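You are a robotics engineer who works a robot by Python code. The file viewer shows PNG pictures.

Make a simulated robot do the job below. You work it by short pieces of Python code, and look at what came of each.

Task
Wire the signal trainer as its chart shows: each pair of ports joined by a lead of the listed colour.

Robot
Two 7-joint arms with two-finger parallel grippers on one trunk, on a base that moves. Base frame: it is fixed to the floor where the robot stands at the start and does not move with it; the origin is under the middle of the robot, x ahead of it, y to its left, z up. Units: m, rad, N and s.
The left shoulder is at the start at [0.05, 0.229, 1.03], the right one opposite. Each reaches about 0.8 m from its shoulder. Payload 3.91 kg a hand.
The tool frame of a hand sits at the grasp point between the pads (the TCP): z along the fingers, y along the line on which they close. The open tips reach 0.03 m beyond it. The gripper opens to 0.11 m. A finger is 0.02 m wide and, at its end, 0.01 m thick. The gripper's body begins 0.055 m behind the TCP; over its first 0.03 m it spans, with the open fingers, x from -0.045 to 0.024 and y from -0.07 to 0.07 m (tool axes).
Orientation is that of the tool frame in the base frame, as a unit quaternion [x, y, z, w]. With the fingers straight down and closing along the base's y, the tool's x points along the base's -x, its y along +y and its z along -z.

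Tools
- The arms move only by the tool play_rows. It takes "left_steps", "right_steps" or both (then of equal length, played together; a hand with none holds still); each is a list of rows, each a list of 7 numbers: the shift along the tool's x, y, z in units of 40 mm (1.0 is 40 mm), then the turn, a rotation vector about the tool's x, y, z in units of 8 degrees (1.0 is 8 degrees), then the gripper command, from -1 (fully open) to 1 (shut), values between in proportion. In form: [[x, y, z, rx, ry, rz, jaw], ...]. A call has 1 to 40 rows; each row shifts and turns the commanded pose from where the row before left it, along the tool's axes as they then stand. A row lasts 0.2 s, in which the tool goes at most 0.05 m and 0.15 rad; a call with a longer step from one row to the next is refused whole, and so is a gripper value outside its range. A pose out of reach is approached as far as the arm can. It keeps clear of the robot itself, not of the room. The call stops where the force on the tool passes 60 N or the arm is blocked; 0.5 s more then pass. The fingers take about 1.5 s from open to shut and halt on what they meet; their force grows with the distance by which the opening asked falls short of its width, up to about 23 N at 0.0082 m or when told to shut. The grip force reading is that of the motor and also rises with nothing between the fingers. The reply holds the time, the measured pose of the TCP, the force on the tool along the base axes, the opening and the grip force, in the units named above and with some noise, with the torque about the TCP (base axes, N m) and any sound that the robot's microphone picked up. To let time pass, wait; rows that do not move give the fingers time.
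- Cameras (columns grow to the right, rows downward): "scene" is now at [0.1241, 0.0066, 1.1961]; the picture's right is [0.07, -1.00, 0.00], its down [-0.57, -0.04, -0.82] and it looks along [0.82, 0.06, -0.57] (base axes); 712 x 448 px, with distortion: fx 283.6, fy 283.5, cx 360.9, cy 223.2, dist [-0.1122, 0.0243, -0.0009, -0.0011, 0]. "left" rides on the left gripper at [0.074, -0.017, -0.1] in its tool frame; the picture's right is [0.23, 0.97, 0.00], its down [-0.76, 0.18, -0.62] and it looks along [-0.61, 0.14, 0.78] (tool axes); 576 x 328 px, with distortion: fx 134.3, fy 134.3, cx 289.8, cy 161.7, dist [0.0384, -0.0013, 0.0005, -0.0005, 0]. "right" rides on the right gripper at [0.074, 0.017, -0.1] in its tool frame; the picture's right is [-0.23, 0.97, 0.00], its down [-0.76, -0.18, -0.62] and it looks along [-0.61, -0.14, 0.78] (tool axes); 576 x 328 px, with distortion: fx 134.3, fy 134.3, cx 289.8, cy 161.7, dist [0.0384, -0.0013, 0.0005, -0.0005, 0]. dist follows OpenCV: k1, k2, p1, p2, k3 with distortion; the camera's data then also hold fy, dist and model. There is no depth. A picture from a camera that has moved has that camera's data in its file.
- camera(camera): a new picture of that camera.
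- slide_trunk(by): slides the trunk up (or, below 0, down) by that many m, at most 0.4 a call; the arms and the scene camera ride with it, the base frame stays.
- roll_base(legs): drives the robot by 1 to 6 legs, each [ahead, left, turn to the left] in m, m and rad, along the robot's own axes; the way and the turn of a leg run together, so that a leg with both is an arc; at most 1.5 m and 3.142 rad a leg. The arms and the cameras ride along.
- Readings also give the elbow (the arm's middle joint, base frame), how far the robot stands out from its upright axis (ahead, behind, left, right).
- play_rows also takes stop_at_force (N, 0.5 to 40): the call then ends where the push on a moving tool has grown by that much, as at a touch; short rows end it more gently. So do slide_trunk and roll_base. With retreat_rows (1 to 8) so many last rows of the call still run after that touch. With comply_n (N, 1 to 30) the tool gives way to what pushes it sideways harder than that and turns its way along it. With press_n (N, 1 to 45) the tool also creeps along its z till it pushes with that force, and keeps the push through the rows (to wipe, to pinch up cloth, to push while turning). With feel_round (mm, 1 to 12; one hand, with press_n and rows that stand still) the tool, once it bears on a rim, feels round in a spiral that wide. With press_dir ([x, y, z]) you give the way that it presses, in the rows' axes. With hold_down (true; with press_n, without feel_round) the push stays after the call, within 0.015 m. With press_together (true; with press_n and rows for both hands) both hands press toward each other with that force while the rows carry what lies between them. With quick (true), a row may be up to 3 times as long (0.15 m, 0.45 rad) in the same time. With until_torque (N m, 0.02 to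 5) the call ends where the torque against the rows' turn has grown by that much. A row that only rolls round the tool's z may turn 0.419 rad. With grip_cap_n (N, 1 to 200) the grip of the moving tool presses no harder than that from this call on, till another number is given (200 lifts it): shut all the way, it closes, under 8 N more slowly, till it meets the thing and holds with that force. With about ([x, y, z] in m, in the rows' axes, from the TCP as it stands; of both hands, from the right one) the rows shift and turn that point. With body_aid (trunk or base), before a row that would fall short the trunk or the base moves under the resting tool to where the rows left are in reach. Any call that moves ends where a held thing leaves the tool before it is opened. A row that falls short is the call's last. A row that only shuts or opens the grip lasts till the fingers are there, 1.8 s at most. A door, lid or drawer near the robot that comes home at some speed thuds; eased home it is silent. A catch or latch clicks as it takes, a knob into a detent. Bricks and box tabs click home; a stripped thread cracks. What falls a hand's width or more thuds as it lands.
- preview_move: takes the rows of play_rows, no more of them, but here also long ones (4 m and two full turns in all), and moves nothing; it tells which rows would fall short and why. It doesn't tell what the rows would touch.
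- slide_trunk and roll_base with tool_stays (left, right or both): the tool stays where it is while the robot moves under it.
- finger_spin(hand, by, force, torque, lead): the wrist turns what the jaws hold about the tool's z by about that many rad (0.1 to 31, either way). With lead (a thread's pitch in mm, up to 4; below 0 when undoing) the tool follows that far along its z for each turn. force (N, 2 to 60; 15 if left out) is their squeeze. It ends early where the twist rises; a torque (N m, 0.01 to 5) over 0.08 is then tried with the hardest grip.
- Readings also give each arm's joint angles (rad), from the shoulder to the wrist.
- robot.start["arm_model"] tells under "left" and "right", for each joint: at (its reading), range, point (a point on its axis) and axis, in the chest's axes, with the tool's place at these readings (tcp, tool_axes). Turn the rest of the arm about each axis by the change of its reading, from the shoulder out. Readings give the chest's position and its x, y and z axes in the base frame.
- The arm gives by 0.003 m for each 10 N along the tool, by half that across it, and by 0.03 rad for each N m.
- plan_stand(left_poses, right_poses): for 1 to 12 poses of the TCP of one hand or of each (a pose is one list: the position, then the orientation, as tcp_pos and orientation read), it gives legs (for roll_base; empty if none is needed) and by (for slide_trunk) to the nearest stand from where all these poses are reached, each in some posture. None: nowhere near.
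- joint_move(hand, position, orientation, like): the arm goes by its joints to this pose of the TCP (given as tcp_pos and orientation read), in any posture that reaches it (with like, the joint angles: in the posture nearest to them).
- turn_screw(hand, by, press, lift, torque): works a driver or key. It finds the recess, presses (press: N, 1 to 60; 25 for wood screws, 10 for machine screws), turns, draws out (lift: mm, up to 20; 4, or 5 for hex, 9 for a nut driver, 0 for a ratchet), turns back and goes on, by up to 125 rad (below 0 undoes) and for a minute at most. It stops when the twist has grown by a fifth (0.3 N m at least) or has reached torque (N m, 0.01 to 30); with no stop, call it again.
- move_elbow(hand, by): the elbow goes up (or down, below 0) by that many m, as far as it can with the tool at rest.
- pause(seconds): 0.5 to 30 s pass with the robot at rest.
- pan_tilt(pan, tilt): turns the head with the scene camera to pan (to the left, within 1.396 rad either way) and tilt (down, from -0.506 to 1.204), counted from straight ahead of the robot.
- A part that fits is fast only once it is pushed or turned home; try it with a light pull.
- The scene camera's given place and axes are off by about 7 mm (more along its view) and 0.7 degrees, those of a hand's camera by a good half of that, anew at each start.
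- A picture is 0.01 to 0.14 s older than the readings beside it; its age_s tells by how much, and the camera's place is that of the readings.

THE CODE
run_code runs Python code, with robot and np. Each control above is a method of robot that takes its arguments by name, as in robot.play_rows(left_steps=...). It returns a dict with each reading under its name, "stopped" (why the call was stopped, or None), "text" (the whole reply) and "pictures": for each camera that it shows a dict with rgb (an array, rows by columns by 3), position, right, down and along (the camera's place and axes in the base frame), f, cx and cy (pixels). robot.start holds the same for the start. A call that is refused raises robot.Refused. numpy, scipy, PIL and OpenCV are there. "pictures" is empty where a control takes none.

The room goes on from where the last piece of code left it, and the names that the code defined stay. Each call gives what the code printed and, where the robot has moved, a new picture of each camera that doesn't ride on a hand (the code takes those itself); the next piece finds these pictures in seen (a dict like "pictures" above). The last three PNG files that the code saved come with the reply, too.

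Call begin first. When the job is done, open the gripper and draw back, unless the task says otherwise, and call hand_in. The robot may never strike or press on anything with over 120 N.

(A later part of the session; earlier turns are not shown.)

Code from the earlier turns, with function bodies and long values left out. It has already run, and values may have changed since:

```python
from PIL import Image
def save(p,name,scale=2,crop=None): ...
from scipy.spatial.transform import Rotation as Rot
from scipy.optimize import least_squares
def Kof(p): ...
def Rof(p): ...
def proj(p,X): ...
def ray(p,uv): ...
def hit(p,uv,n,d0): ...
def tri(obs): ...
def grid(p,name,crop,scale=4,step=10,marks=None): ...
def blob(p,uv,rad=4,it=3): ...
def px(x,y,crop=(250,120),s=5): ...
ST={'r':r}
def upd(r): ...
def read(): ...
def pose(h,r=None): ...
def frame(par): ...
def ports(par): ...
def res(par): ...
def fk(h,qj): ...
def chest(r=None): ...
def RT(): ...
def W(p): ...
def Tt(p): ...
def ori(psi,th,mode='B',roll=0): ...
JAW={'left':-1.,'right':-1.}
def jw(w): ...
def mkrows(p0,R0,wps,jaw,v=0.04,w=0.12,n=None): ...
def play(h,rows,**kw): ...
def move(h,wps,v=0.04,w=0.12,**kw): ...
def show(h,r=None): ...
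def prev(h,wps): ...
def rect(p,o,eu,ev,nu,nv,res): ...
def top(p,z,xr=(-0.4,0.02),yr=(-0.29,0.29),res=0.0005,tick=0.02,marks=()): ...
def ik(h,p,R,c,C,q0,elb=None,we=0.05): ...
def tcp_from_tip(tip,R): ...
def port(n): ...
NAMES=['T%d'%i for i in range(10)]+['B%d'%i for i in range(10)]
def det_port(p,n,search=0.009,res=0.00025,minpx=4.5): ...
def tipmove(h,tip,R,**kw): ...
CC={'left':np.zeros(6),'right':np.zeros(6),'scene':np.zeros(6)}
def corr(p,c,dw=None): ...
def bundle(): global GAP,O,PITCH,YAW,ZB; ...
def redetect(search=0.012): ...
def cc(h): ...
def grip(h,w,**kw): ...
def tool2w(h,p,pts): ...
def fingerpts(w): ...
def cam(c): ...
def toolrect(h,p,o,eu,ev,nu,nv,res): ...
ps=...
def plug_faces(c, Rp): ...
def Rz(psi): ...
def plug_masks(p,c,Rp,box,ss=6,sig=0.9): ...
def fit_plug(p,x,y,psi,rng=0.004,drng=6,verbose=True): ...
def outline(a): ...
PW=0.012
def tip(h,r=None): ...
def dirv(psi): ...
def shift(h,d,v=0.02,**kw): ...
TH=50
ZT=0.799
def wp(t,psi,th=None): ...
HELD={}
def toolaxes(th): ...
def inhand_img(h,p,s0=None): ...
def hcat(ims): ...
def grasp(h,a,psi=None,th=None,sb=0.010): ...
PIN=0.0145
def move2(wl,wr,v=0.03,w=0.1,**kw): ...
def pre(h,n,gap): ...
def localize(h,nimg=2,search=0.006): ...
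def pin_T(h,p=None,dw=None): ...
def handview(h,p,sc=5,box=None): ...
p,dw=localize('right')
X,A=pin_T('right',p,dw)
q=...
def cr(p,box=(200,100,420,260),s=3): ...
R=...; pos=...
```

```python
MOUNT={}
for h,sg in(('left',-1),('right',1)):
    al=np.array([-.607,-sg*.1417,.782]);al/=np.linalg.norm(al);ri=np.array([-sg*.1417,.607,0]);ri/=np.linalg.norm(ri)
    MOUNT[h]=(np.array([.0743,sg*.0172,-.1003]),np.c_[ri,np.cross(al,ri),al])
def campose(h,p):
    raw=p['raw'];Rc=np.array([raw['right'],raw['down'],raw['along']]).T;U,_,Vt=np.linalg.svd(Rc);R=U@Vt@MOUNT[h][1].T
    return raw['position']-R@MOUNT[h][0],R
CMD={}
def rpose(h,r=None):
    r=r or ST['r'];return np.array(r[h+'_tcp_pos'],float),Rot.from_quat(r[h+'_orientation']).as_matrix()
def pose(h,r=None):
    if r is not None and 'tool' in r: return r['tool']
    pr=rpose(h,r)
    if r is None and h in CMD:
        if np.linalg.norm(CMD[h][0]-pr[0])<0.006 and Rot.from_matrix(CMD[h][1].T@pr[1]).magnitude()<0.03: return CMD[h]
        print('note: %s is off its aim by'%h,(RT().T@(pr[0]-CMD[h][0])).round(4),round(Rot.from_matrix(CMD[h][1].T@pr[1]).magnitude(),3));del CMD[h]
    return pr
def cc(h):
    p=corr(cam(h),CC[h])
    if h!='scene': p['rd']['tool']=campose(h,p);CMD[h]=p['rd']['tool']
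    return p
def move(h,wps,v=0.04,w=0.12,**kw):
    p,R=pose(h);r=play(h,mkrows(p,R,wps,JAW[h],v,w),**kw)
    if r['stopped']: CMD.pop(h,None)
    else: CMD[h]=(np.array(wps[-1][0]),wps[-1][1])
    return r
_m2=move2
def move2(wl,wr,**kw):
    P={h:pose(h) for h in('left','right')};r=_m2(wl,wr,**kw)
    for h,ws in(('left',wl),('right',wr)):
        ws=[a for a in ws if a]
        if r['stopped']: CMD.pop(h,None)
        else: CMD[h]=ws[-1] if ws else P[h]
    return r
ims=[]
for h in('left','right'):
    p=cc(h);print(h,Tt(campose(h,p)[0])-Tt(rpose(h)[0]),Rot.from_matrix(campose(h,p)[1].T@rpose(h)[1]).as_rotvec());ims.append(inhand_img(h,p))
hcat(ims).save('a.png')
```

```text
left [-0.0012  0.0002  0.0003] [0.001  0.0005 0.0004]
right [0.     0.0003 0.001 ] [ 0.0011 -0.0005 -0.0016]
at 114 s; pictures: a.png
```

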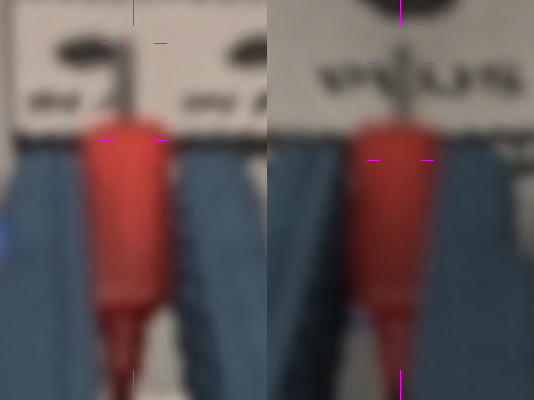

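```python
CC['left'][3]+=0.0014;CC['right'][3]-=0.0004
HELD['left']['s']=0.011;HELD['right']['s']=0.011
OFF={'left':np.zeros(3),'right':np.zeros(3)}
def align(h,n,gap,it=2,tol=0.0005):
    for i in range(it+1):
        p,dw=localize(h);X,A=pin_T(h,p,dw);e=X-port(n)-OFF[h];print(' pin-port mm',(e*1000).round(1),A.round(3))
        if (np.abs(e[1:]).max()<tol and abs(e[0]+gap)<0.002) or i==it: break
        shift(h,-e+[-gap,0,0],v=0.004)
    return p,e
p,e=align('right','B4',0.004)
a1=handview('right',p)
F0=np.array(read()['right_wrist_force'])
r=shift('right',[-e[0]+0.010,0,0],v=0.001,stop_at_force=5);print(r['text'][:200],RT().T@(r['right_wrist_force']-F0))
p,dw=localize('right');X,A=pin_T('right',p,dw);print('pin-port mm',((X-port('B4'))*1000).round(1))
hcat([a1,handview('right',p)]).save('a.png')
```

```text
right ports ['T2', 'B0', 'B1', 'B2', 'B3', 'B4', 'B5', 'B6', 'B7', 'B8', 'B9'] rms 0.36 dpos(T) mm [-1.4 -0.7 -1.5] rot [ 0.6 -0.4  2. ]
 pin-port mm [-8.3  0.5 -0.2] [ 1.    -0.002  0.007]
right ports ['T2', 'B0', 'B1', 'B2', 'B3', 'B4', 'B5', 'B6', 'B7', 'B8', 'B9'] rms 0.40 dpos(T) mm [-0.8 -1.6 -0.5] rot [ 0.5 -0.6 -0.4]
 pin-port mm [-4.4 -0.   0.6] [ 1.    -0.002  0.007]
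right ports ['T2', 'B0', 'B1', 'B2', 'B3', 'B4', 'B5', 'B6', 'B7', 'B8', 'B9'] rms 0.38 dpos(T) mm [-0.5 -1.4 -1. ] rot [ 1.5 -0.2  1. ]
 pin-port mm [-3.2  0.2 -0.1] [ 1.    -0.002  0.008]
clock: 118.3
left_tcp_pos: [0.8859, 0.2235, 1.0187]
left_orientation: [0.903, 0.077, 0.42, -0.036]
left_wrist_force: [-0.6, -0.3, 0.0]
left_moment: [0.06, 0.04, 0.02]
left_width: 0.012
left_grip_force [-2.7975 -1.557  -0.9   ]
right ports ['T2', 'T3', 'B1', 'B2', 'B3', 'B4', 'B5', 'B6', 'B7', 'B8', 'B9'] rms 1.54 dpos(T) mm [-0.1 -1.  -0.6] rot [-1.3 -1.   2.3]
pin-port mm [ 7.5 -0.1 -0.4]
at 118 s; pictures: scene, a.png
```

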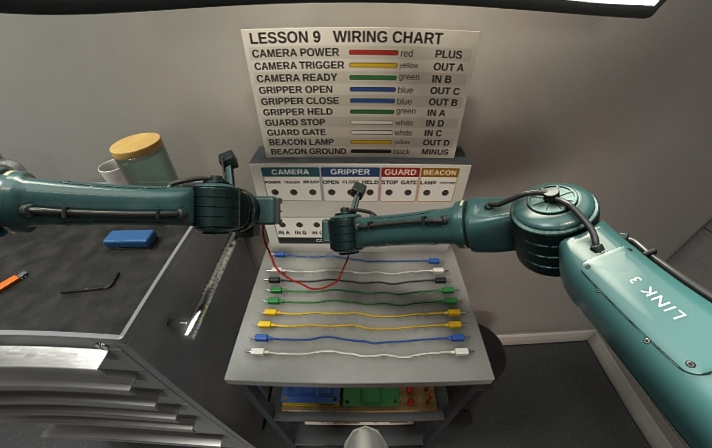

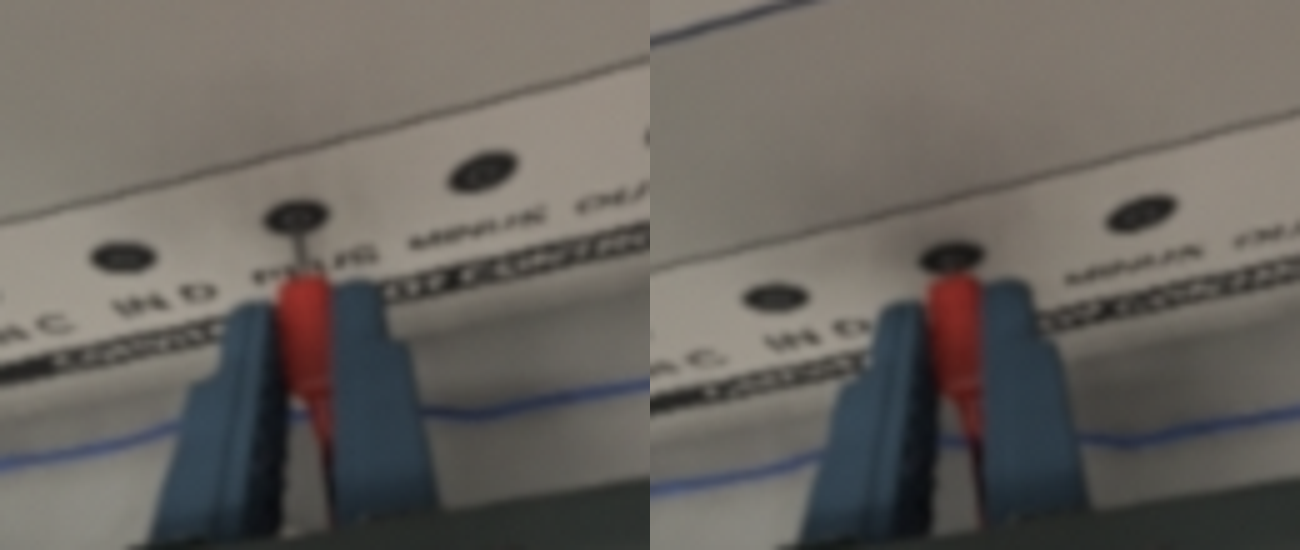

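```python
def snd(r):
    return [l for l in r['text'].split('\n') if 'sound' in l.lower() or 'click' in l.lower() or 'heard' in l.lower()]
for i in range(6):
    r=shift('right',[0.002,0,0],v=0.001,stop_at_force=10);r2=read()
    p=cc('right');F=RT().T@(r2['right_wrist_force']-F0);print((pin_T('right',p)[0]-port('B4')).round(4),F.round(1),snd(r),snd(r2))
    if F[0]<-12: break
p,dw=localize('right');X,A=pin_T('right',p,dw);print('pin-port mm',((X-port('B4'))*1000).round(1))
hcat([handview('right',p),inhand_img('right',p)]).save('a.png')
```

```text
[ 0.0081  0.0004 -0.0005] [-5.8 -2.7  0.4] [] []
[0.0089 0.0006 0.0001] [-8.7 -3.6 -0.5] [] []
[ 0.0102  0.0004 -0.0005] [-10.3  -1.8  -0.4] [] []
[ 0.0138  0.0007 -0.0003] [-8.1 -1.8  1.3] ['heard: snap'] []
[0.0146 0.0007 0.0004] [-11.   -2.5   1.5] [] []
[ 0.0152  0.0008 -0.0001] [-14.   -3.1   2. ] [] []
right ports ['T2', 'T3', 'B1', 'B2', 'B3', 'B5', 'B6', 'B7', 'B8', 'B9'] rms 3.27 dpos(T) mm [-1.4 -1.  -0.2] rot [-0.5  0.1  0.3]
pin-port mm [13.8 -0.2 -0.3]
at 126 s; pictures: scene, a.png
```

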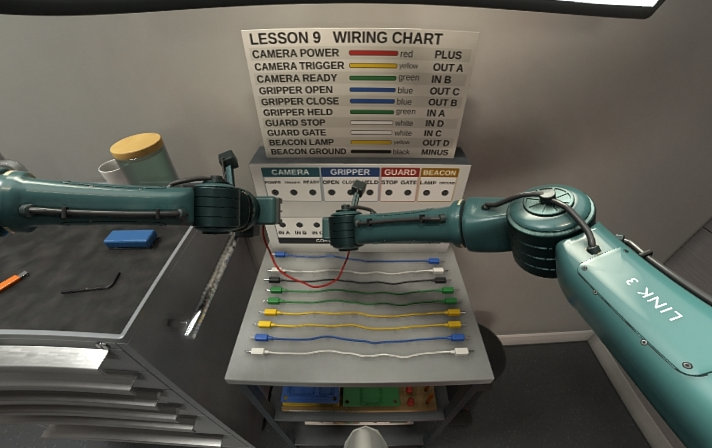

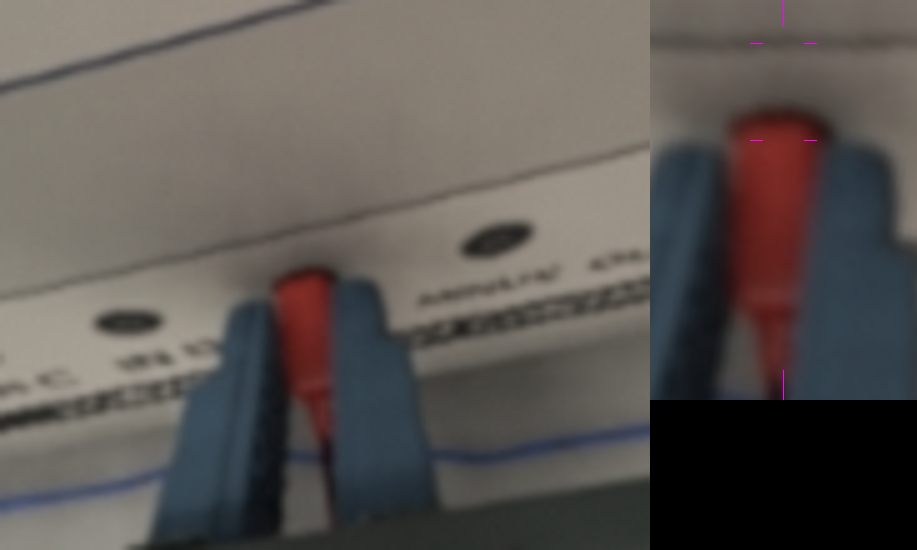

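```python
for i in range(8):
    r=shift('right',[-0.002,0,0],v=0.001);r2=read()
    p=cc('right');F=RT().T@(r2['right_wrist_force']-F0);print((pin_T('right',p)[0]-port('B4')).round(4),F.round(1),snd(r),snd(r2))
    if F[0]>1.0: break
r=shift('right',[0.002,0,0],v=0.001)
grip('right',0.024)
r=shift('right',[-0.03,0,0.02],v=0.006);r=shift('right',[-0.06,0,0.05],v=0.015);print(snd(r),r['right_wrist_force']);read()
p=cc('right');save(p,'a.png',4,(160,20,420,200))
```

```text
[ 0.0153  0.0009 -0.0001] [-12.9  -2.7   2. ] [] []
[ 0.0141  0.0018 -0.    ] [-6.7 -2.6  1.7] [] []
[0.014  0.0007 0.0003] [-4.5 -0.3  0.7] [] []
[ 0.0142 -0.0007  0.    ] [ 3.2  0.8 -0.1] [] []
[] [-0.4, -0.4, -0.1]
at 137 s; pictures: scene, a.png
```

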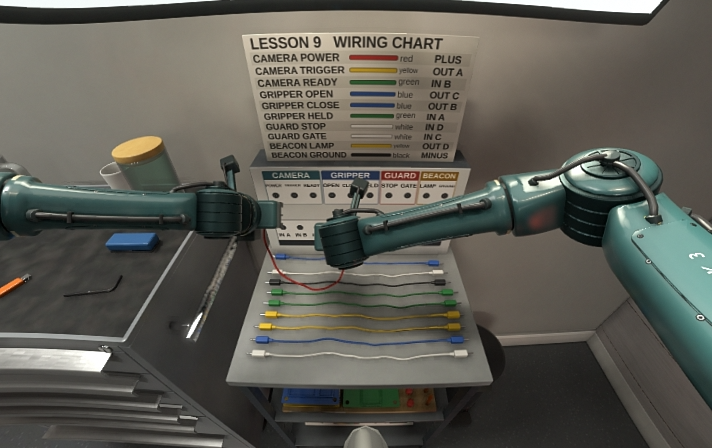

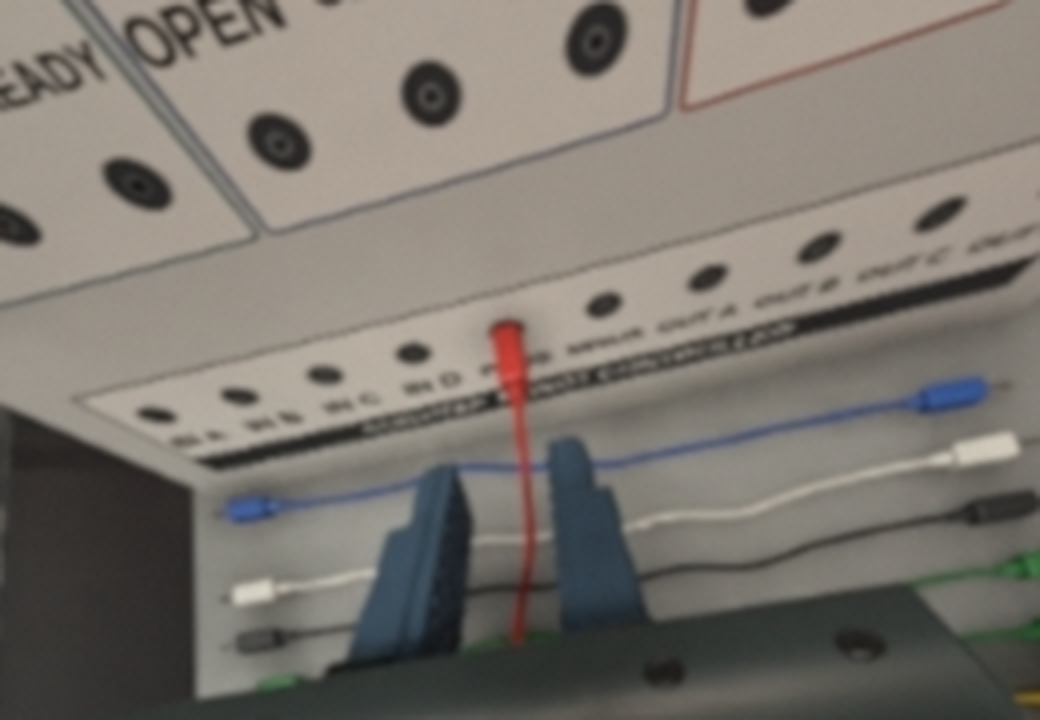

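```python
def force(h,F0=0): return RT().T@(np.array(read()[h+'_wrist_force'])-F0)
def depth(h,n):
    p,dw=localize(h);X,A=pin_T(h,p,dw);e=X-port(n);print(' pin-port mm',(e*1000).round(1));return p,e
_loc=localize
def localize(h,nimg=2,search=0.006,skip=()):
    ps=[cc(h) for _ in range(nimg)];p=ps[0];p['rgb']=np.mean([q['rgb'] for q in ps],0).astype(np.uint8)
    D={n:det_port(p,n,search,minpx=4) for n in NAMES if n not in USED and n not in skip};D={n:d for n,d in D.items() if d and d[2]>0.85};ns=list(D)
    dw=np.zeros(6)
    while len(ns)>=2:
        def f(dw):
            pc=corr(p,CC[h],dw)
            return np.r_[(proj(pc,W([port(n) for n in ns]))-[D[n][0] for n in ns]).ravel()/0.2,dw/np.array([.002]*3+[.0012]*3)]
        s=least_squares(f,np.zeros(6),x_scale=.001,loss='soft_l1');er=np.linalg.norm(s.fun[:-6].reshape(-1,2),axis=1)
        if er.max()>3: ns.pop(int(er.argmax()));continue
        dw=s.x;break
    print(h,len(ns),'ports, dpos',(RT().T@dw[3:]*1000).round(1),end='')
    p['dw']=dw;return p,dw
USED={'B4'}
def insert(h,n,fmax=16):
    p,e=align(h,n,0.005);ims=[handview(h,p,4),inhand_img(h,p)]
    F0=np.array(read()[h+'_wrist_force']);USED.add(n)
    r=shift(h,[-e[0]+0.006,0,0],v=0.001,stop_at_force=5);p,e=depth(h,n)
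    if r['stopped'] and e[0]<0.003:
        print('on the rim');USED.discard(n);ims.append(handview(h,p,4));hcat(ims).save('a.png');return False
    r=shift(h,[0.0145-e[0]+0.010,0,0],v=0.001,stop_at_force=fmax-2);s=snd(r);F=force(h,F0);p,e=depth(h,n);print('push',s,F.round(1))
    ims.append(handview(h,p,4));hcat(ims).save('a.png');HELD[h]['F0']=F0
    return bool(s) and e[0]>0.0125
def release(h,back=([-0.03,0,0.02],[-0.06,0,0.05])):
    F0=HELD[h]['F0']
    for i in range(3):
        F=force(h,F0)
        if F[0]>-2.5: break
        shift(h,[max(F[0]/4000,-0.003),0,0],v=0.001)
    print('unloaded',F.round(1));grip(h,0.024)
    for d,v in zip(back,(0.006,0.015,0.02)):
        r=shift(h,d,v=v,stop_at_force=3)
        if r['stopped'] or snd(r): print('retreat',r['stopped'],snd(r));return False
    return True
move('right',[wp([-.2,-.05,1.0],0),wp([-.22,-.2,1.0],0)])
move('left',[pre('left','T0',0.012)],v=0.01)
ok=insert('left','T0');print(ok)
```

```text
left 5 ports, dpos [-1.3  2.5  0.2] pin-port mm [-12.7   1.2   0.6] [ 1.    -0.006  0.004]
left 5 ports, dpos [-0.7  1.5 -0.3] pin-port mm [-4.9  0.5 -0.4] [ 1.    -0.007  0.003]
STOP left stopped in row 9 (left hand): the force on the tool changed by as much as was asked; the commanded pose now lies on the row's line, as far along as the tool got
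left 3 ports, dpos [-1.   0.7 -1.1] pin-port mm [ 1.2 -0.1 -0.4]
on the rim
False
at 144 s; pictures: scene, a.png
```

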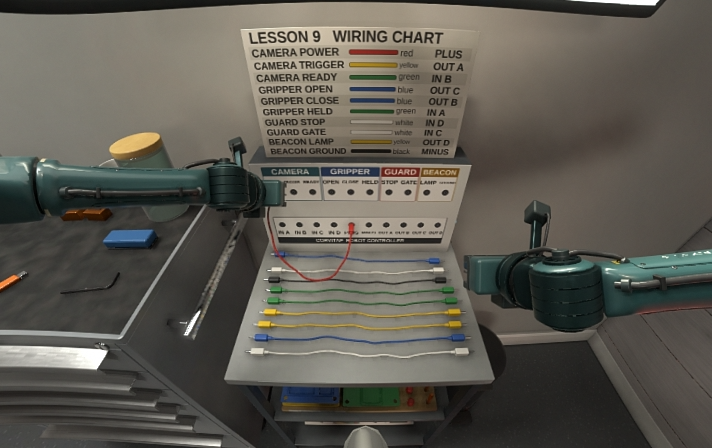

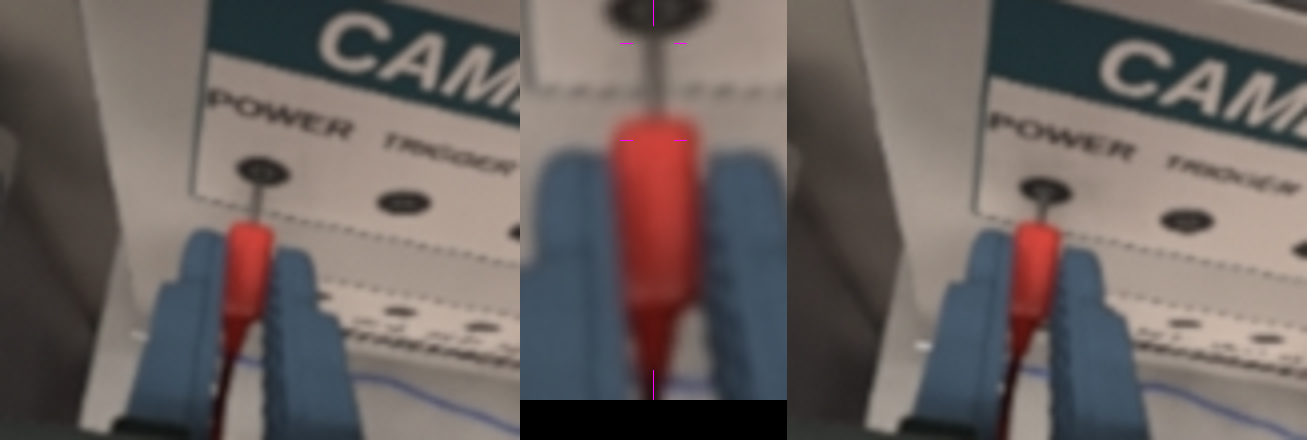

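```python
def feel(h,press=8,rad=3):
    ax=toolaxes(HELD[h]['th'])[0]
    r=upd(robot.play_rows(**{h+'_steps':[[0,0,0,0,0,0,JAW[h]]]*5},press_n=press,feel_round=rad,press_dir=list(map(float,ax))));CMD.pop(h,None)
    print('feel:',r['stopped'],snd(r),[l for l in r['text'].split('\n') if ':' not in l[:28]]);return r
print(force('left'))
r=feel('left');print(r['text'])
USED.add('T0');p,e=depth('left','T0');print(force('left'))
hcat([handview('left',p,4),inhand_img('left',p)]).save('a.png')
```

```text
[ 0.9996 -1.8923  2.7   ]
feel: stopped in row 5 (left hand): it sank and bears again, or is held from two sides; the commanded pose is now the measured one [] ["left joints allow a turn about the tool's z of: [1.571, -6.283]", 'the left tool went since the first touch: [0.0054, -0.0001, 0.0019]', 'trunk travel left (down, up): [-0.425, 0.078]', 'stopped in row 5 (left hand): it sank and bears again, or is held from two sides; the commanded pose is now the measured one']
clock: 147.6
left_tcp_pos: [0.9433, 0.2339, 1.0214]
left_orientation: [0.909, 0.078, 0.409, -0.037]
left_wrist_force: [-1.5, -0.8, 2.8]
left_mean force: [-4.3, -2.38, 2.58]
left_moment: [0.0, -0.08, -0.06]
left_width: 0.012
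left_grip_force: 22.8
left_joint angles: [1.796, 0.672, -2.072, 1.646, 0.815, -0.853, -1.717]
left_elbow: [0.586, 0.3883, 1.2515]
right_tcp_pos: [0.8115, -0.1934, 1.0227]
right_orientation: [0.904, 0.076, 0.419, -0.037]
right_wrist_force: [0.3, 0.0, -0.2]
right_mean force: [-0.19, 0.04, -0.22]
right_moment: [-0.02, 0.0, -0.01]
right_width: 0.0243
right_grip_force: 0.1
right_joint angles: [1.841, 0.991, -2.131, 2.438, 0.489, -1.244, -1.41]
right_elbow: [0.6546, -0.5005, 1.2407]
left joints allow a turn about the tool's z of: [1.571, -6.283]
the left tool went since the first touch: [0.0054, -0.0001, 0.0019]
trunk travel left (down, up): [-0.425, 0.078]
robot x, y, heading: [0.3534, -0.0627, 0.153]
stands out: [0.66, 0.295, 0.481, 0.546]
chest position: [0.3522, -0.0621, 1.2054]
chest axes: [[0.9883, 0.1522, 0.0006], [-0.1522, 0.9883, 0.0002], [-0.0006, -0.0003, 1.0]]
head pan, tilt: [0.0, 0.7]
stopped in row 5 (left hand): it sank and bears again, or is held from two sides; the commanded pose is now the measured one
left 3 ports, dpos [-0.3  0.9 -0.8] pin-port mm [ 8.2 -0.1 -0. ]
[-2.1871 -0.3415  2.7   ]
at 148 s; pictures: scene, a.png
```

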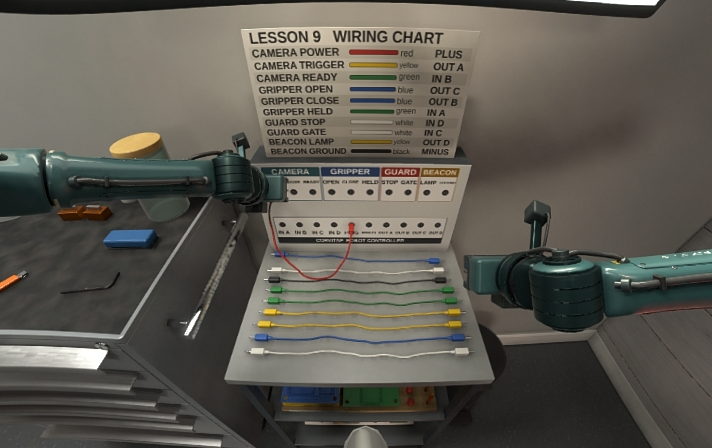

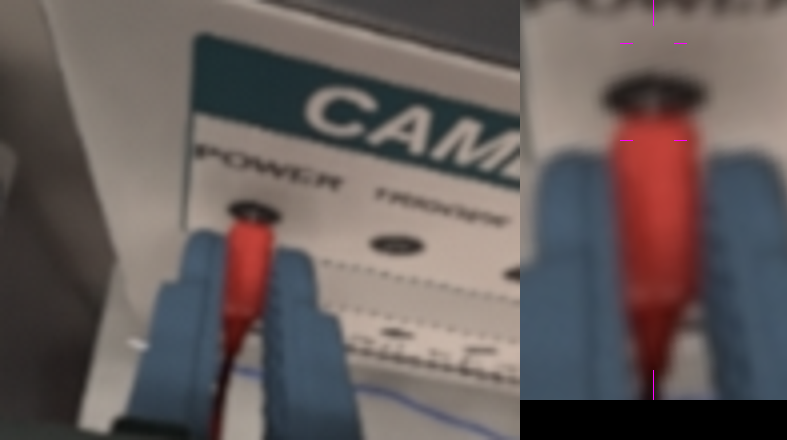

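```python
OFF['left']=np.array([0,0,0.0006])
def seat(h,n,e,F0,fmax=16):
    r=shift(h,[0.0145-e[0]+0.010,0,0],v=0.001,stop_at_force=fmax-2);s=snd(r);F=force(h,F0);p,e=depth(h,n);print('push',s,F.round(1));HELD[h]['F0']=F0
    return s,p,e
t=tip('left');move('left',[wp(t+[0,0,0.0005],0)],v=0.001,w=0.01);print(force('left'))
s,p,e=seat('left','T0',e,np.zeros(3))
hcat([handview('left',p,4),inhand_img('left',p)]).save('a.png')
```

```text
[-2.6791  0.3499 -0.7   ]
STOP left stopped in row 14 (left hand): the force on the tool changed by as much as was asked; the commanded pose now lies on the row's line, as far along as the tool got
left 2 ports, dpos [-0.5  0.7 -0.6] pin-port mm [13.1 -0.4 -0.4]
push ['heard: snap'] [-5.3  0.7  0. ]
at 153 s; pictures: scene, a.png
```

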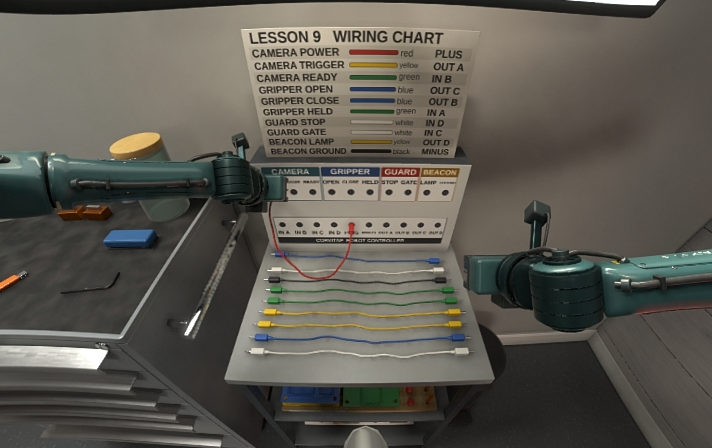

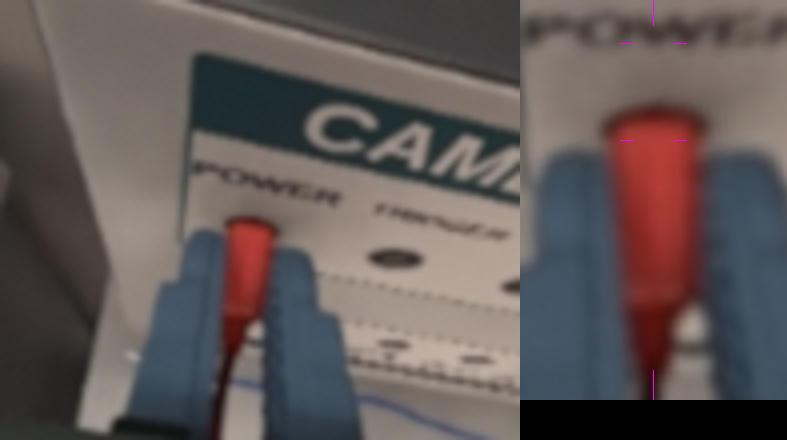

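```python
print(release('left'))
move('left',[wp([-.24,.2,1.02],0)])
move('right',[wp([-.17,-.17,.93],55,70)]);read()
p=cc('right');save(p,'a.png',2.2)
S=cc('scene');save(S,'b.png',3.5,(200,150,510,400))
```

```text
unloaded [ 0.6  0.4 -0.1]
True
at 165 s; pictures: scene, a.png, b.png
```

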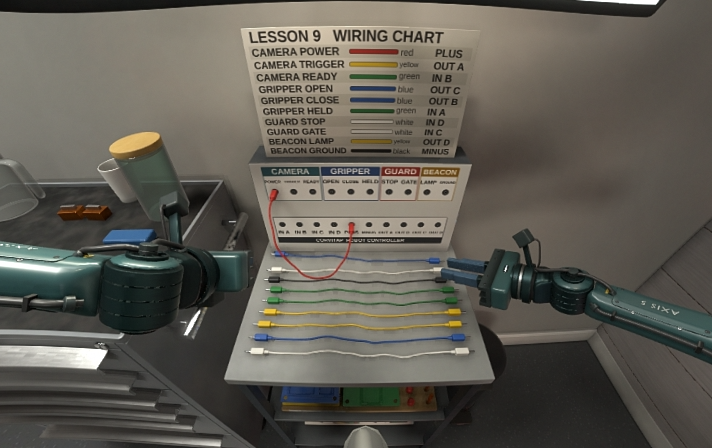

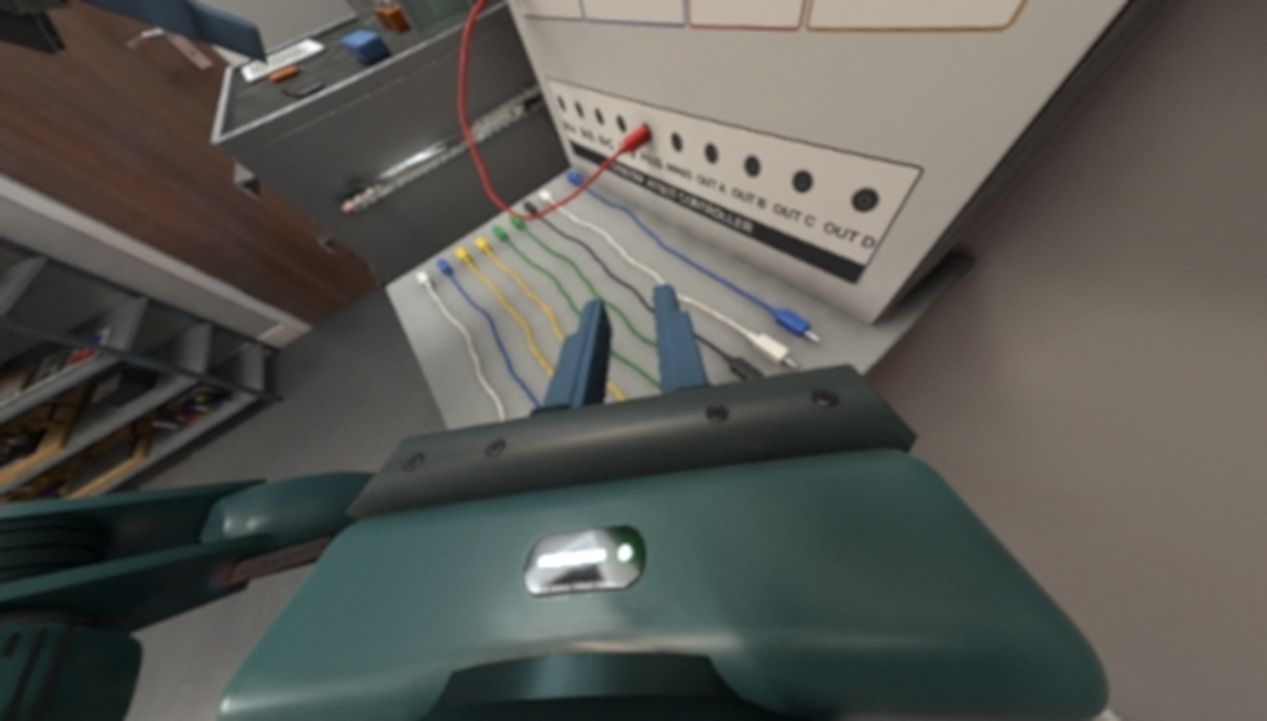

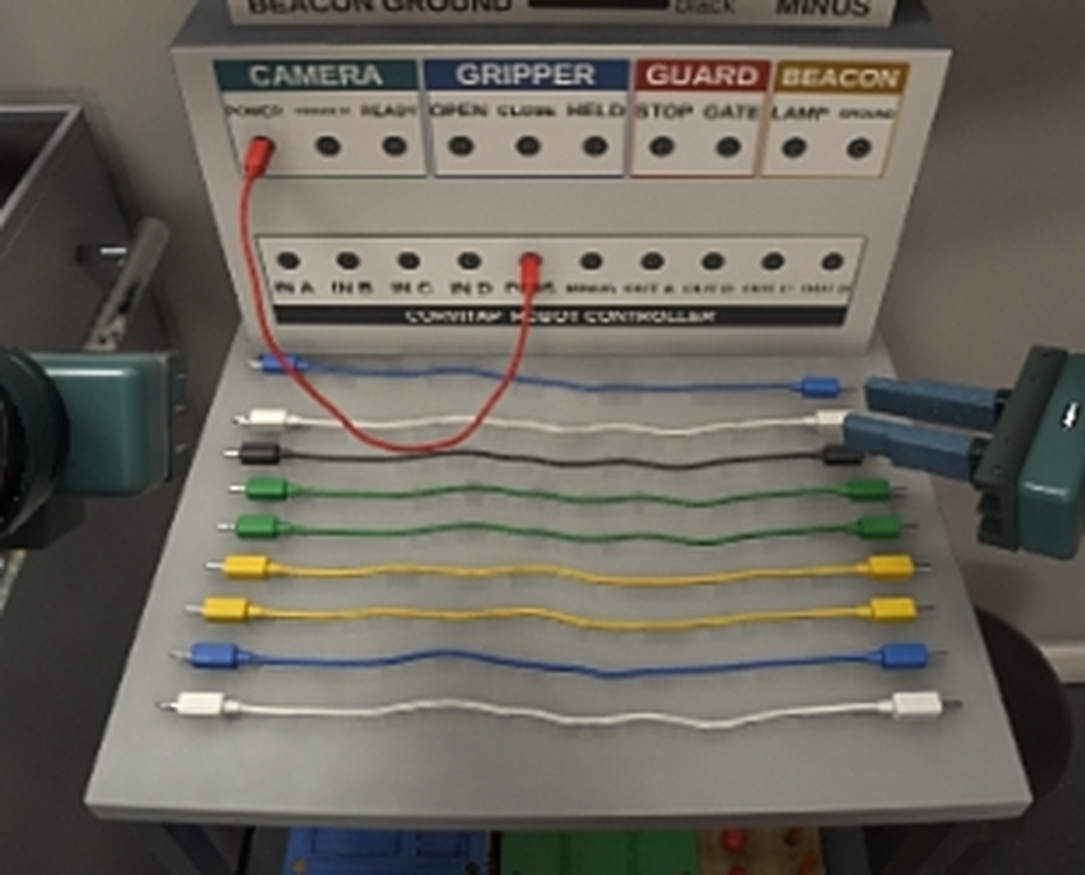

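```python
cs=[px(x,y,(200,150),3.5) for x,y in[(247,200),(247,250),(257,310),(280,360),(320,405),(360,438),(410,450),(460,440),(495,405),(518,360),(527,310)]]
ch=np.array([px(x,y,(0,0),2.2) for x,y in[(480,3),(467,30),(461,70),(462,110),(472,150),(487,187),(505,208),(527,216),(550,210),(580,190),(605,165),(622,150)]])
from scipy.interpolate import interp1d
chd=interp1d(np.arange(len(ch)),ch,axis=0)(np.linspace(0,len(ch)-1,150))
for u in cs:
    best=min(((np.abs(np.array(tri([(S,u),(p,v)])[1])).sum(),i) for i,v in enumerate(chd)))
    print(Tt(tri([(S,u),(p,chd[best[1]])])[0]).round(3),best)
```

```text
[-0.053  0.197  0.993] (np.float64(0.0), 2)
[-0.083  0.192  0.978] (np.float64(0.30000000000000004), 18)
[0.081 0.265 0.772] (np.float64(0.2), 139)
[-0.131  0.17   0.932] (np.float64(0.6), 46)
[-0.146  0.147  0.908] (np.float64(0.2), 59)
[-0.154  0.124  0.886] (np.float64(0.0), 72)
[-0.156  0.094  0.879] (np.float64(1.2), 82)
[-0.161  0.061  0.896] (np.float64(1.0), 81)
[-0.121  0.042  0.88 ] (np.float64(0.2), 110)
[-0.088  0.028  0.888] (np.float64(0.0), 123)
[-0.05   0.023  0.897] (np.float64(0.2), 140)
at 165 s; pictures: none, as the robot has not moved
```

```python
SG={'left':1,'right':-1}
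def plugview(p,a,res=0.00025,hw=0.04):
    c=np.array([a[0],a[1],0])-0.013*dirv(a[2])
    return top(p,ZT+PW,(c[0]-hw,c[0]+hw),(c[1]-hw,c[1]+hw),res,0.01,outline(a))
def hover(h,a,psi=None,via=True,rng=0.004):
    psi=a[2] if psi is None else psi
    hov=np.array([a[0],a[1],ZT+0.04])-0.045*dirv(psi)
    wps=[wp(hov,psi)]
    if via: wps=[wp([min(a[0],-.27),SG[h]*.2,.93],psi/2),wp([min(hov[0],-.27),hov[1]+SG[h]*.02,hov[2]+.03],psi)]+wps
    if abs(JAW[h]-jw(0.022))>1e-3: JAW[h]=jw(0.022)
    r=move(h,wps);read();pose(h)
    p=cc(h);b,e=fit_plug(p,a[0],a[1],a[2],rng=rng,drng=0)
    return p,b,e
def swing(h,x,xw=-0.245,yw=0.155):
    s=SG[h];t=tip(h)
    shift(h,[0,-s*.002,0.02],v=0.01)
    wps=[wp([x,t[1]-s*.012,.86],s*88)]
    for f,psi in((.25,67),(.53,45),(.8,22),(1,0)):
        wps.append(wp([x+(xw-x)*f,t[1]-s*.012+(s*yw-t[1]+s*.012)*[0,.05,.25,.6,1][len(wps)],.87],s*psi))
    return move(h,wps,v=0.02,w=0.1)
move('right',[wp([-.26,-.2,1.0],0)])
S=cc('scene');aL,e=fit_plug(S,-.290,.221,90,drng=0);aR,e=fit_plug(S,-.290,-.220,-90,drng=0)
p,b,e=hover('left',[aL[0],aL[1],90]);hcat([plugview(S,aL),plugview(p,b),plugview(S,aR)]).save('a.png')
```

```text
plug [-0.2912  0.2199 94.1767] res 0.210
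plug [ -0.2922  -0.2196 -94.7709] res 0.136
note: left is off its aim by [0.0113 0.0002 0.0026] 0.008
plug [-0.2883  0.2195 90.5197] res 0.193
at 171 s; pictures: scene, a.png
```

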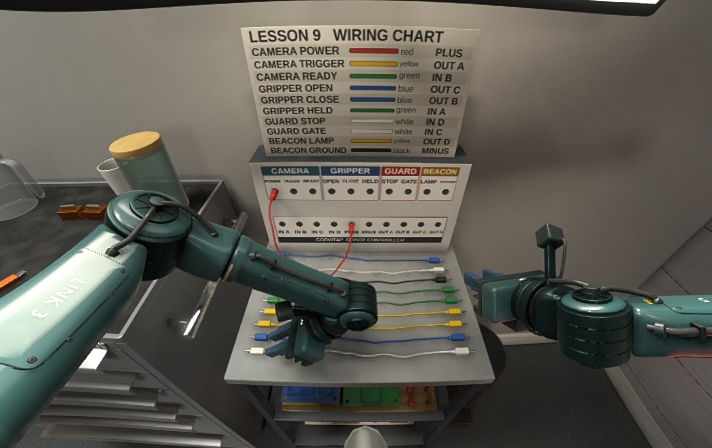

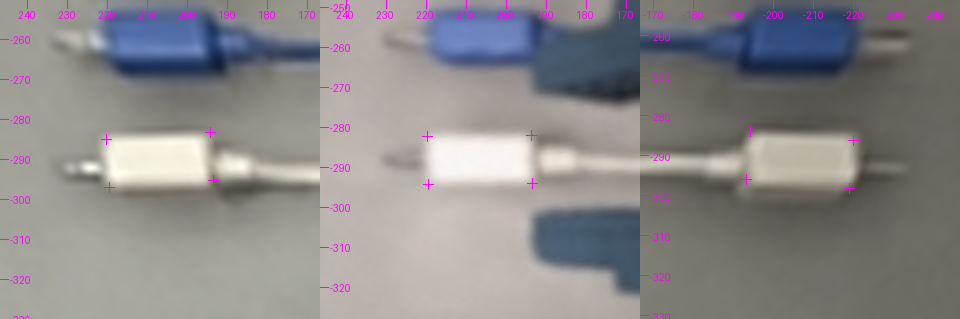

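```python
import re
KNOWN=re.compile(r'^(clock|left_|right_|trunk travel|robot x|stands out|chest |head pan|left joints allow|right joints allow|stopped in row \d+ \(\w+ hand\): the force on the tool changed)')
def upd(r):
    ST['r']=r
    for l in r['text'].split('\n'):
        if l and not KNOWN.match(l): print('  >>',l[:260])
    return r
show('left')
ok=grasp('left',b,90);print(ok)
if ok:
    swing('left',b[0]);show('left');read()
    S=cc('scene');aR,e=fit_plug(S,aR[0],aR[1],-88,rng=0.006,drng=6)
    hcat([inhand_img('left',cc('left')),plugview(S,aR)]).save('a.png')
```

```text
left T [-0.2904  0.1497  0.8576] psi 90.2 th 50.2 yz -0.003 F [-0.0498 -0.2958 -0.4   ] w 0.0219 q [ 1.44  0.13 -2.16  1.58  1.4  -1.85 -0.01] elb [-0.314  0.251  1.15 ]
touch [-0.2882  0.2095  0.8107] exp 0.8067 True [0.6, 0.0, 0.7]
False
at 175 s; pictures: scene
```

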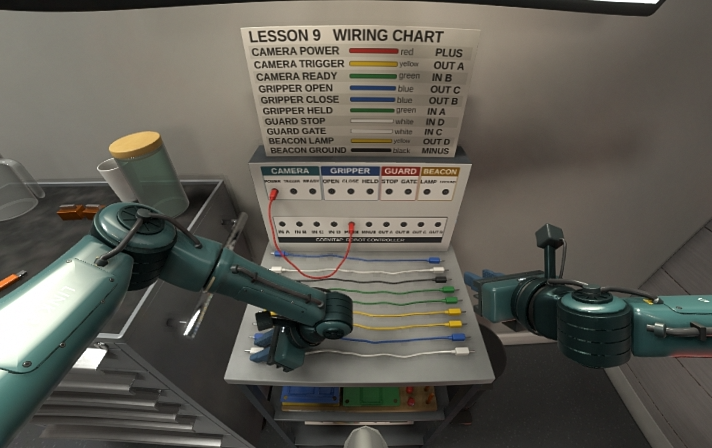

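```python
def grasp(h,a,psi=None,th=None,sb=0.010,skip=False):
    th=th or TH;psi=a[2] if psi is None else psi
    ctr=np.array([a[0],a[1],0])-0.013*dirv(a[2]);g=ctr+(0.013-sb)*dirv(psi)
    zc=ZT+0.01*np.sin(np.radians(th))
    if not skip:
        tipmove(h,[g[0],g[1],ZT+0.03],ori(psi,th),v=0.02)
        r=shift(h,[0,0,zc+0.004-tip(h)[2]],v=0.006,stop_at_force=4)
        if r['stopped']: print('early contact',tip(h));return False
        r=shift(h,[0,0,-0.009],v=0.001,stop_at_force=3)
        if not r['stopped']: print('no touch');return False
    p=cc(h);t=tip(h);print('touch',t,'exp',g[:2].round(4),round(zc,4))
    if abs(t[2]-zc)>0.0035: return False
    grip(h,0.0);r=read();print('grip',r[h+'_width'],r[h+'_grip_force'],r[h+'_wrist_force'])
    HELD[h]=dict(th=th,dz=PW/2-0.01*np.sin(np.radians(th))-0.0004,s=sb+0.001)
    return 0.0105<r[h+'_width']<0.0135
def play(h,rows,**kw):
    r=None
    for i in range(0,len(rows),40):
        r=upd(robot.play_rows(**{h+'_steps':rows[i:i+40]},**kw))
        if r['stopped']: break
    return r
ok=grasp('left',b,90,skip=True);print(ok)
if ok:
    swing('left',b[0]);show('left');read()
    S=cc('scene');aR,e=fit_plug(S,aR[0],aR[1],-88,rng=0.006,drng=6)
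    hcat([inhand_img('left',cc('left')),plugview(S,aR)]).save('a.png')
```

```text
touch [-0.2888  0.2113  0.8064] exp [-0.2882  0.2095] 0.8067
grip 0.0119 22.9 [0.9, 0.2, -0.6]
True
left T [-0.2693  0.1548  0.889 ] psi -0.1 th 50.3 yz 0.004 F [-1.1335  0.4952 -0.4   ] w 0.0119 q [ 1.56  0.62 -2.37  2.29  0.12 -1.42 -0.95] elb [-0.358  0.396  1.179]
plug [ -0.2895  -0.2083 -82.9651] res 0.128
at 181 s; pictures: scene, a.png
```

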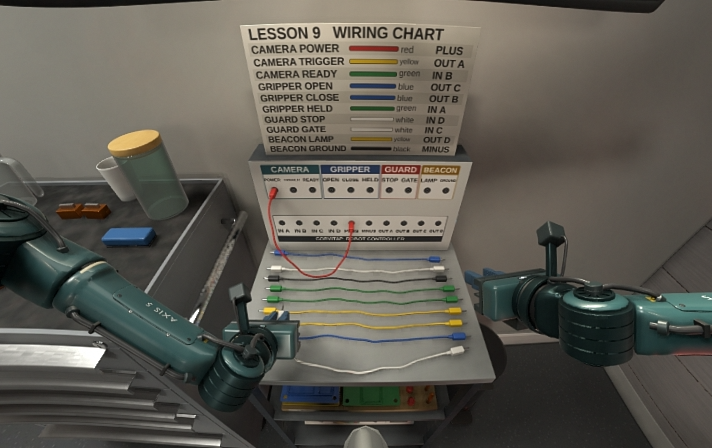

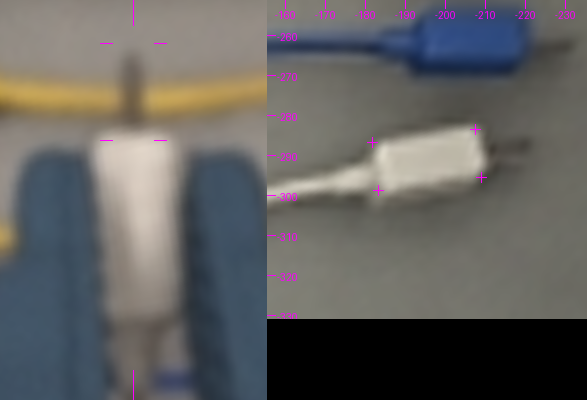

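```python
HELD['left']['s']=0.0096
_g=grasp
def grasp(h,a,psi=None,th=None,sb=0.010,skip=False):
    ok=_g(h,a,psi,th,sb,skip)
    if ok:
        HELD[h]['s']=float((np.array([a[0],a[1],0])-tip(h))@dirv(a[2] if psi is None else psi))+0.0012;print('s',round(HELD[h]['s'],4))
    return ok
p,b,e=hover('right',[aR[0],aR[1],-81]);im=plugview(p,b)
ok=e<0.35 and abs(b[2]+81)<6 and grasp('right',b,(b[2]-81)/2);print(ok)
if ok:
    swing('right',b[0],yw=0.14);show('right');read()
    hcat([im,inhand_img('right',cc('right'))]).save('a.png')
else: im.save('a.png')
```

```text
note: right is off its aim by [ 0.0178 -0.0011 -0.0118] 0.173
  >> right hand out of reach, approached as far as the arm can: row 1 (row 1: joint 4 at its end (1 is at the shoulder); short by 0.009 m and 0.105 rad)
note: right is off its aim by [ 0.0368 -0.06    0.1482] 1.567
plug [ -0.3012  -0.2006 -80.9506] res 0.166
early contact [-0.3034 -0.1907  0.8188]
False
at 187 s; pictures: scene, a.png
```

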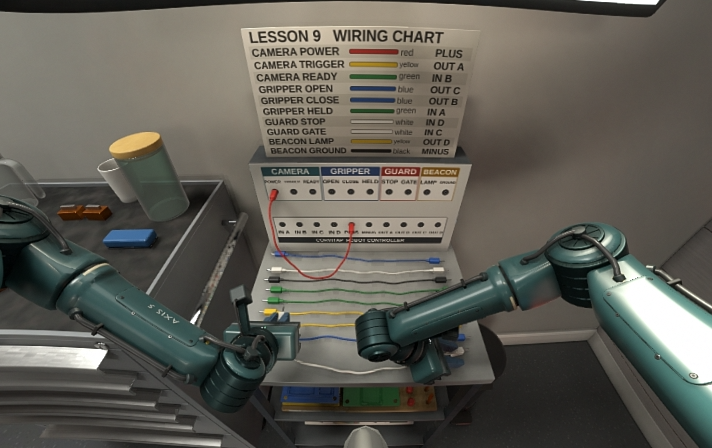

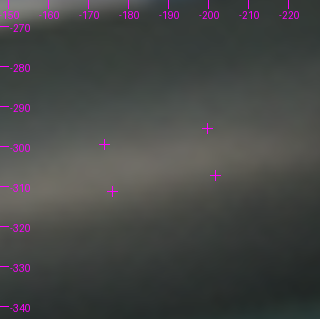

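```python
print(ST['r']['stopped'])
shift('right',[0,0,0.025],v=0.01)
class Abort(Exception): pass
def move(h,wps,v=0.04,w=0.12,**kw):
    p,R=pose(h);r=play(h,mkrows(p,R,wps,JAW[h],v,w),**kw)
    CMD.pop(h,None)
    if r['stopped']:
        if 'stop_at_force' not in kw or 'force on the tool changed' not in r['stopped']: raise Abort(r['stopped'])
    else:
        pr=rpose(h);d=np.linalg.norm(pr[0]-wps[-1][0]);an=Rot.from_matrix(pr[1].T@wps[-1][1]).magnitude()
        if d>0.012 or an>0.06: raise Abort('off aim %.3f %.3f'%(d,an))
        if d<0.006: CMD[h]=(np.array(wps[-1][0]),wps[-1][1])
    return r
p,b,e=hover('right',[aR[0],aR[1],-81],via=False);show('right')
hcat([plugview(p,b),handview('right',p,4)]).save('a.png')
```

```text
stopped in row 4 (right hand): the force on the tool changed by as much as was asked; the commanded pose now lies on the row's line, as far along as the tool got
plug [ -0.2862  -0.207  -77.9765] res 0.098
right T [-0.3007 -0.1411  0.8598] psi -81.4 th 49.6 yz 0.007 F [-0.8709  0.2481  0.9   ] w 0.0221 q [ 1.42  0.12 -2.13  1.67  1.27 -1.88 -0.07] elb [-0.321 -0.251  1.143]
at 189 s; pictures: scene, a.png
```

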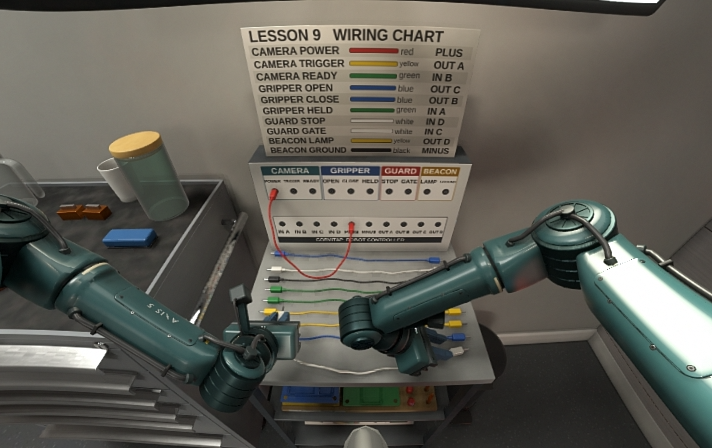

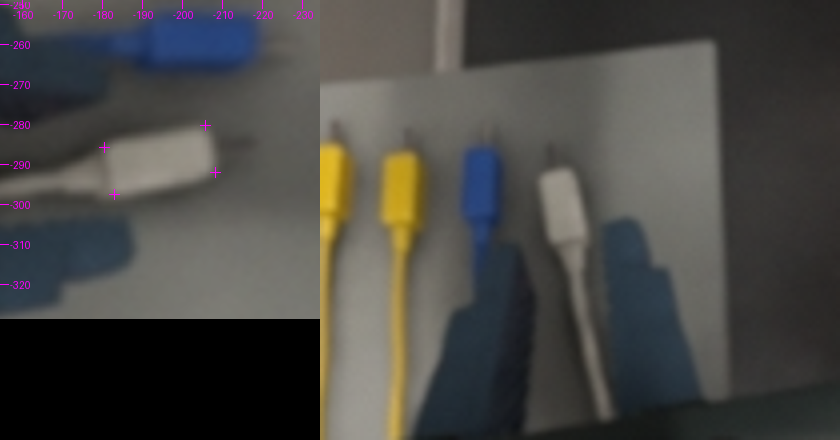

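```python
b2=b+[-0.002,0,0]
ok=grasp('right',b2,-80);print(ok)
if ok:
    swing('right',b[0],yw=0.14);show('right');read()
    inhand_img('right',cc('right')).save('a.png')
```

```text
touch [-0.2903 -0.1979  0.8063] exp [-0.2904 -0.1973] 0.8067
grip 0.0123 23.0 [-0.5, 0.2, 0.7]
s 0.0106
True
right T [-0.2675 -0.1421  0.8909] psi -0.1 th 50.1 yz 0.000 F [ 0.5584 -0.2969  0.4   ] w 0.0123 q [ 1.6   0.56 -2.36  2.28  0.18 -1.41 -0.95] elb [-0.355 -0.382  1.183]
at 200 s; pictures: scene, a.png
```

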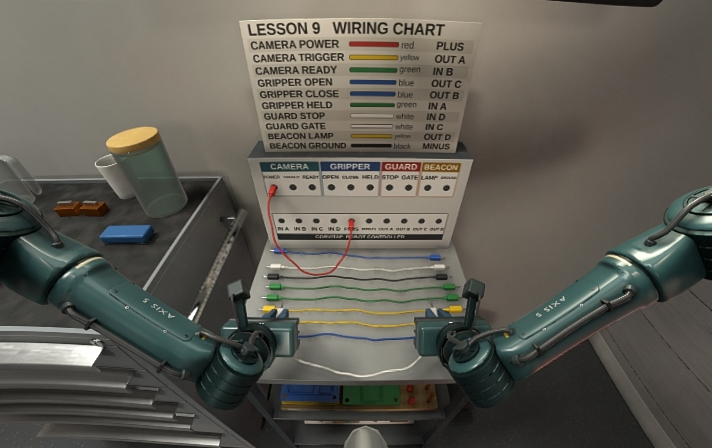

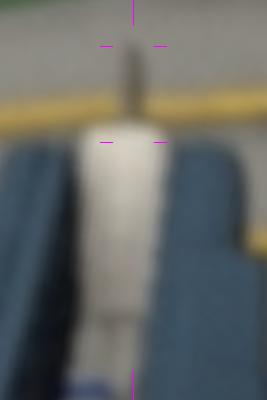

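```python
def _m2(wl,wr,v=0.03,w=0.1,**kw):
    (pl,Rl),(pr,Rr)=pose('left'),pose('right');L=[];Rr_=[]
    for a,b in zip(wl,wr):
        a=a or (pl,Rl);b=b or (pr,Rr)
        n=max(len(mkrows(pl,Rl,[a],0,v,w)),len(mkrows(pr,Rr,[b],0,v,w)))
        L+=mkrows(pl,Rl,[a],JAW['left'],n=n);Rr_+=mkrows(pr,Rr,[b],JAW['right'],n=n);(pl,Rl),(pr,Rr)=a,b
    for i in range(0,len(L),40):
        r=upd(robot.play_rows(left_steps=L[i:i+40],right_steps=Rr_[i:i+40],**kw))
        if r['stopped']: CMD.clear();raise Abort(r['stopped'])
    return r
def insert(h,n,fmax=16):
    p,e=align(h,n,0.004,it=3,tol=0.0004);ims=[handview(h,p,4),inhand_img(h,p)]
    F0=np.array(read()[h+'_wrist_force']);USED.add(n);HELD[h]['F0']=F0
    if np.abs(e[1:]).max()>0.0015: USED.discard(n);hcat(ims).save('a.png');raise Abort('not aligned')
    r=shift(h,[-e[0]+0.007,0,0],v=0.001,stop_at_force=5);F=force(h,F0);p,e=depth(h,n);print('  F',F.round(1))
    if e[0]<0.0035:
        print('on the rim');R0=pose(h)[1];feel(h);p,e=depth(h,n)
        if e[0]<0.004: USED.discard(n);ims.append(handview(h,p,4));hcat(ims).save('a.png');raise Abort('hole not found')
        move(h,[wp(tip(h),0,HELD[h]['th'])],v=0.001,w=0.01);F=force(h,F0);print('  F',F.round(1))
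    if np.abs(F[1:]).max()>2: shift(h,np.r_[0,np.clip(F[1:]/6000,-.001,.001)],v=0.001)
    s,p,e=seat(h,n,e,F0,fmax)
    ims.append(handview(h,p,4));hcat(ims).save('a.png')
    return bool(s) and e[0]>0.012
move2([wp([-.21,.14,.97],0),wp([-.15,.066,.97],0),pre('left','B3',0.035)],[wp([-.21,-.14,.97],0),wp([-.17,-.15,1.0],0),wp([-.12,-.14,1.0],0)])
move('left',[pre('left','B3',0.012)],v=0.01);read()
S=cc('scene');save(S,'b.png',3,(200,150,510,400))
ok=insert('left','B3');print(ok)
```

```text
left 8 ports, dpos [-0.3  2.7 -0.6] pin-port mm [-11.2   1.2  -0.6] [ 1.     0.004 -0.002]
left 8 ports, dpos [ 0.6  1.  -1.3] pin-port mm [-3.8  0.  -0.6] [ 1.     0.003 -0.002]
left 8 ports, dpos [0.2 1.1 0. ] pin-port mm [-3.8 -0.   0.4] [ 1.     0.003 -0.005]
left 9 ports, dpos [ 0.2  1.  -0.1] pin-port mm [-3.7 -0.   0.4] [ 1.     0.003 -0.005]
left 7 ports, dpos [-0.4  2.7 -0.6] pin-port mm [ 4.5  0.2 -0.1]
  F [-3.8 -0.7 -0.7]
  >> heard: snap
left 6 ports, dpos [-0.4  2.6 -0.3] pin-port mm [13.9  0.2 -0.1]
push ['heard: snap'] [-5.4  0.8 -0.7]
True
at 214 s; pictures: scene, b.png, a.png
```

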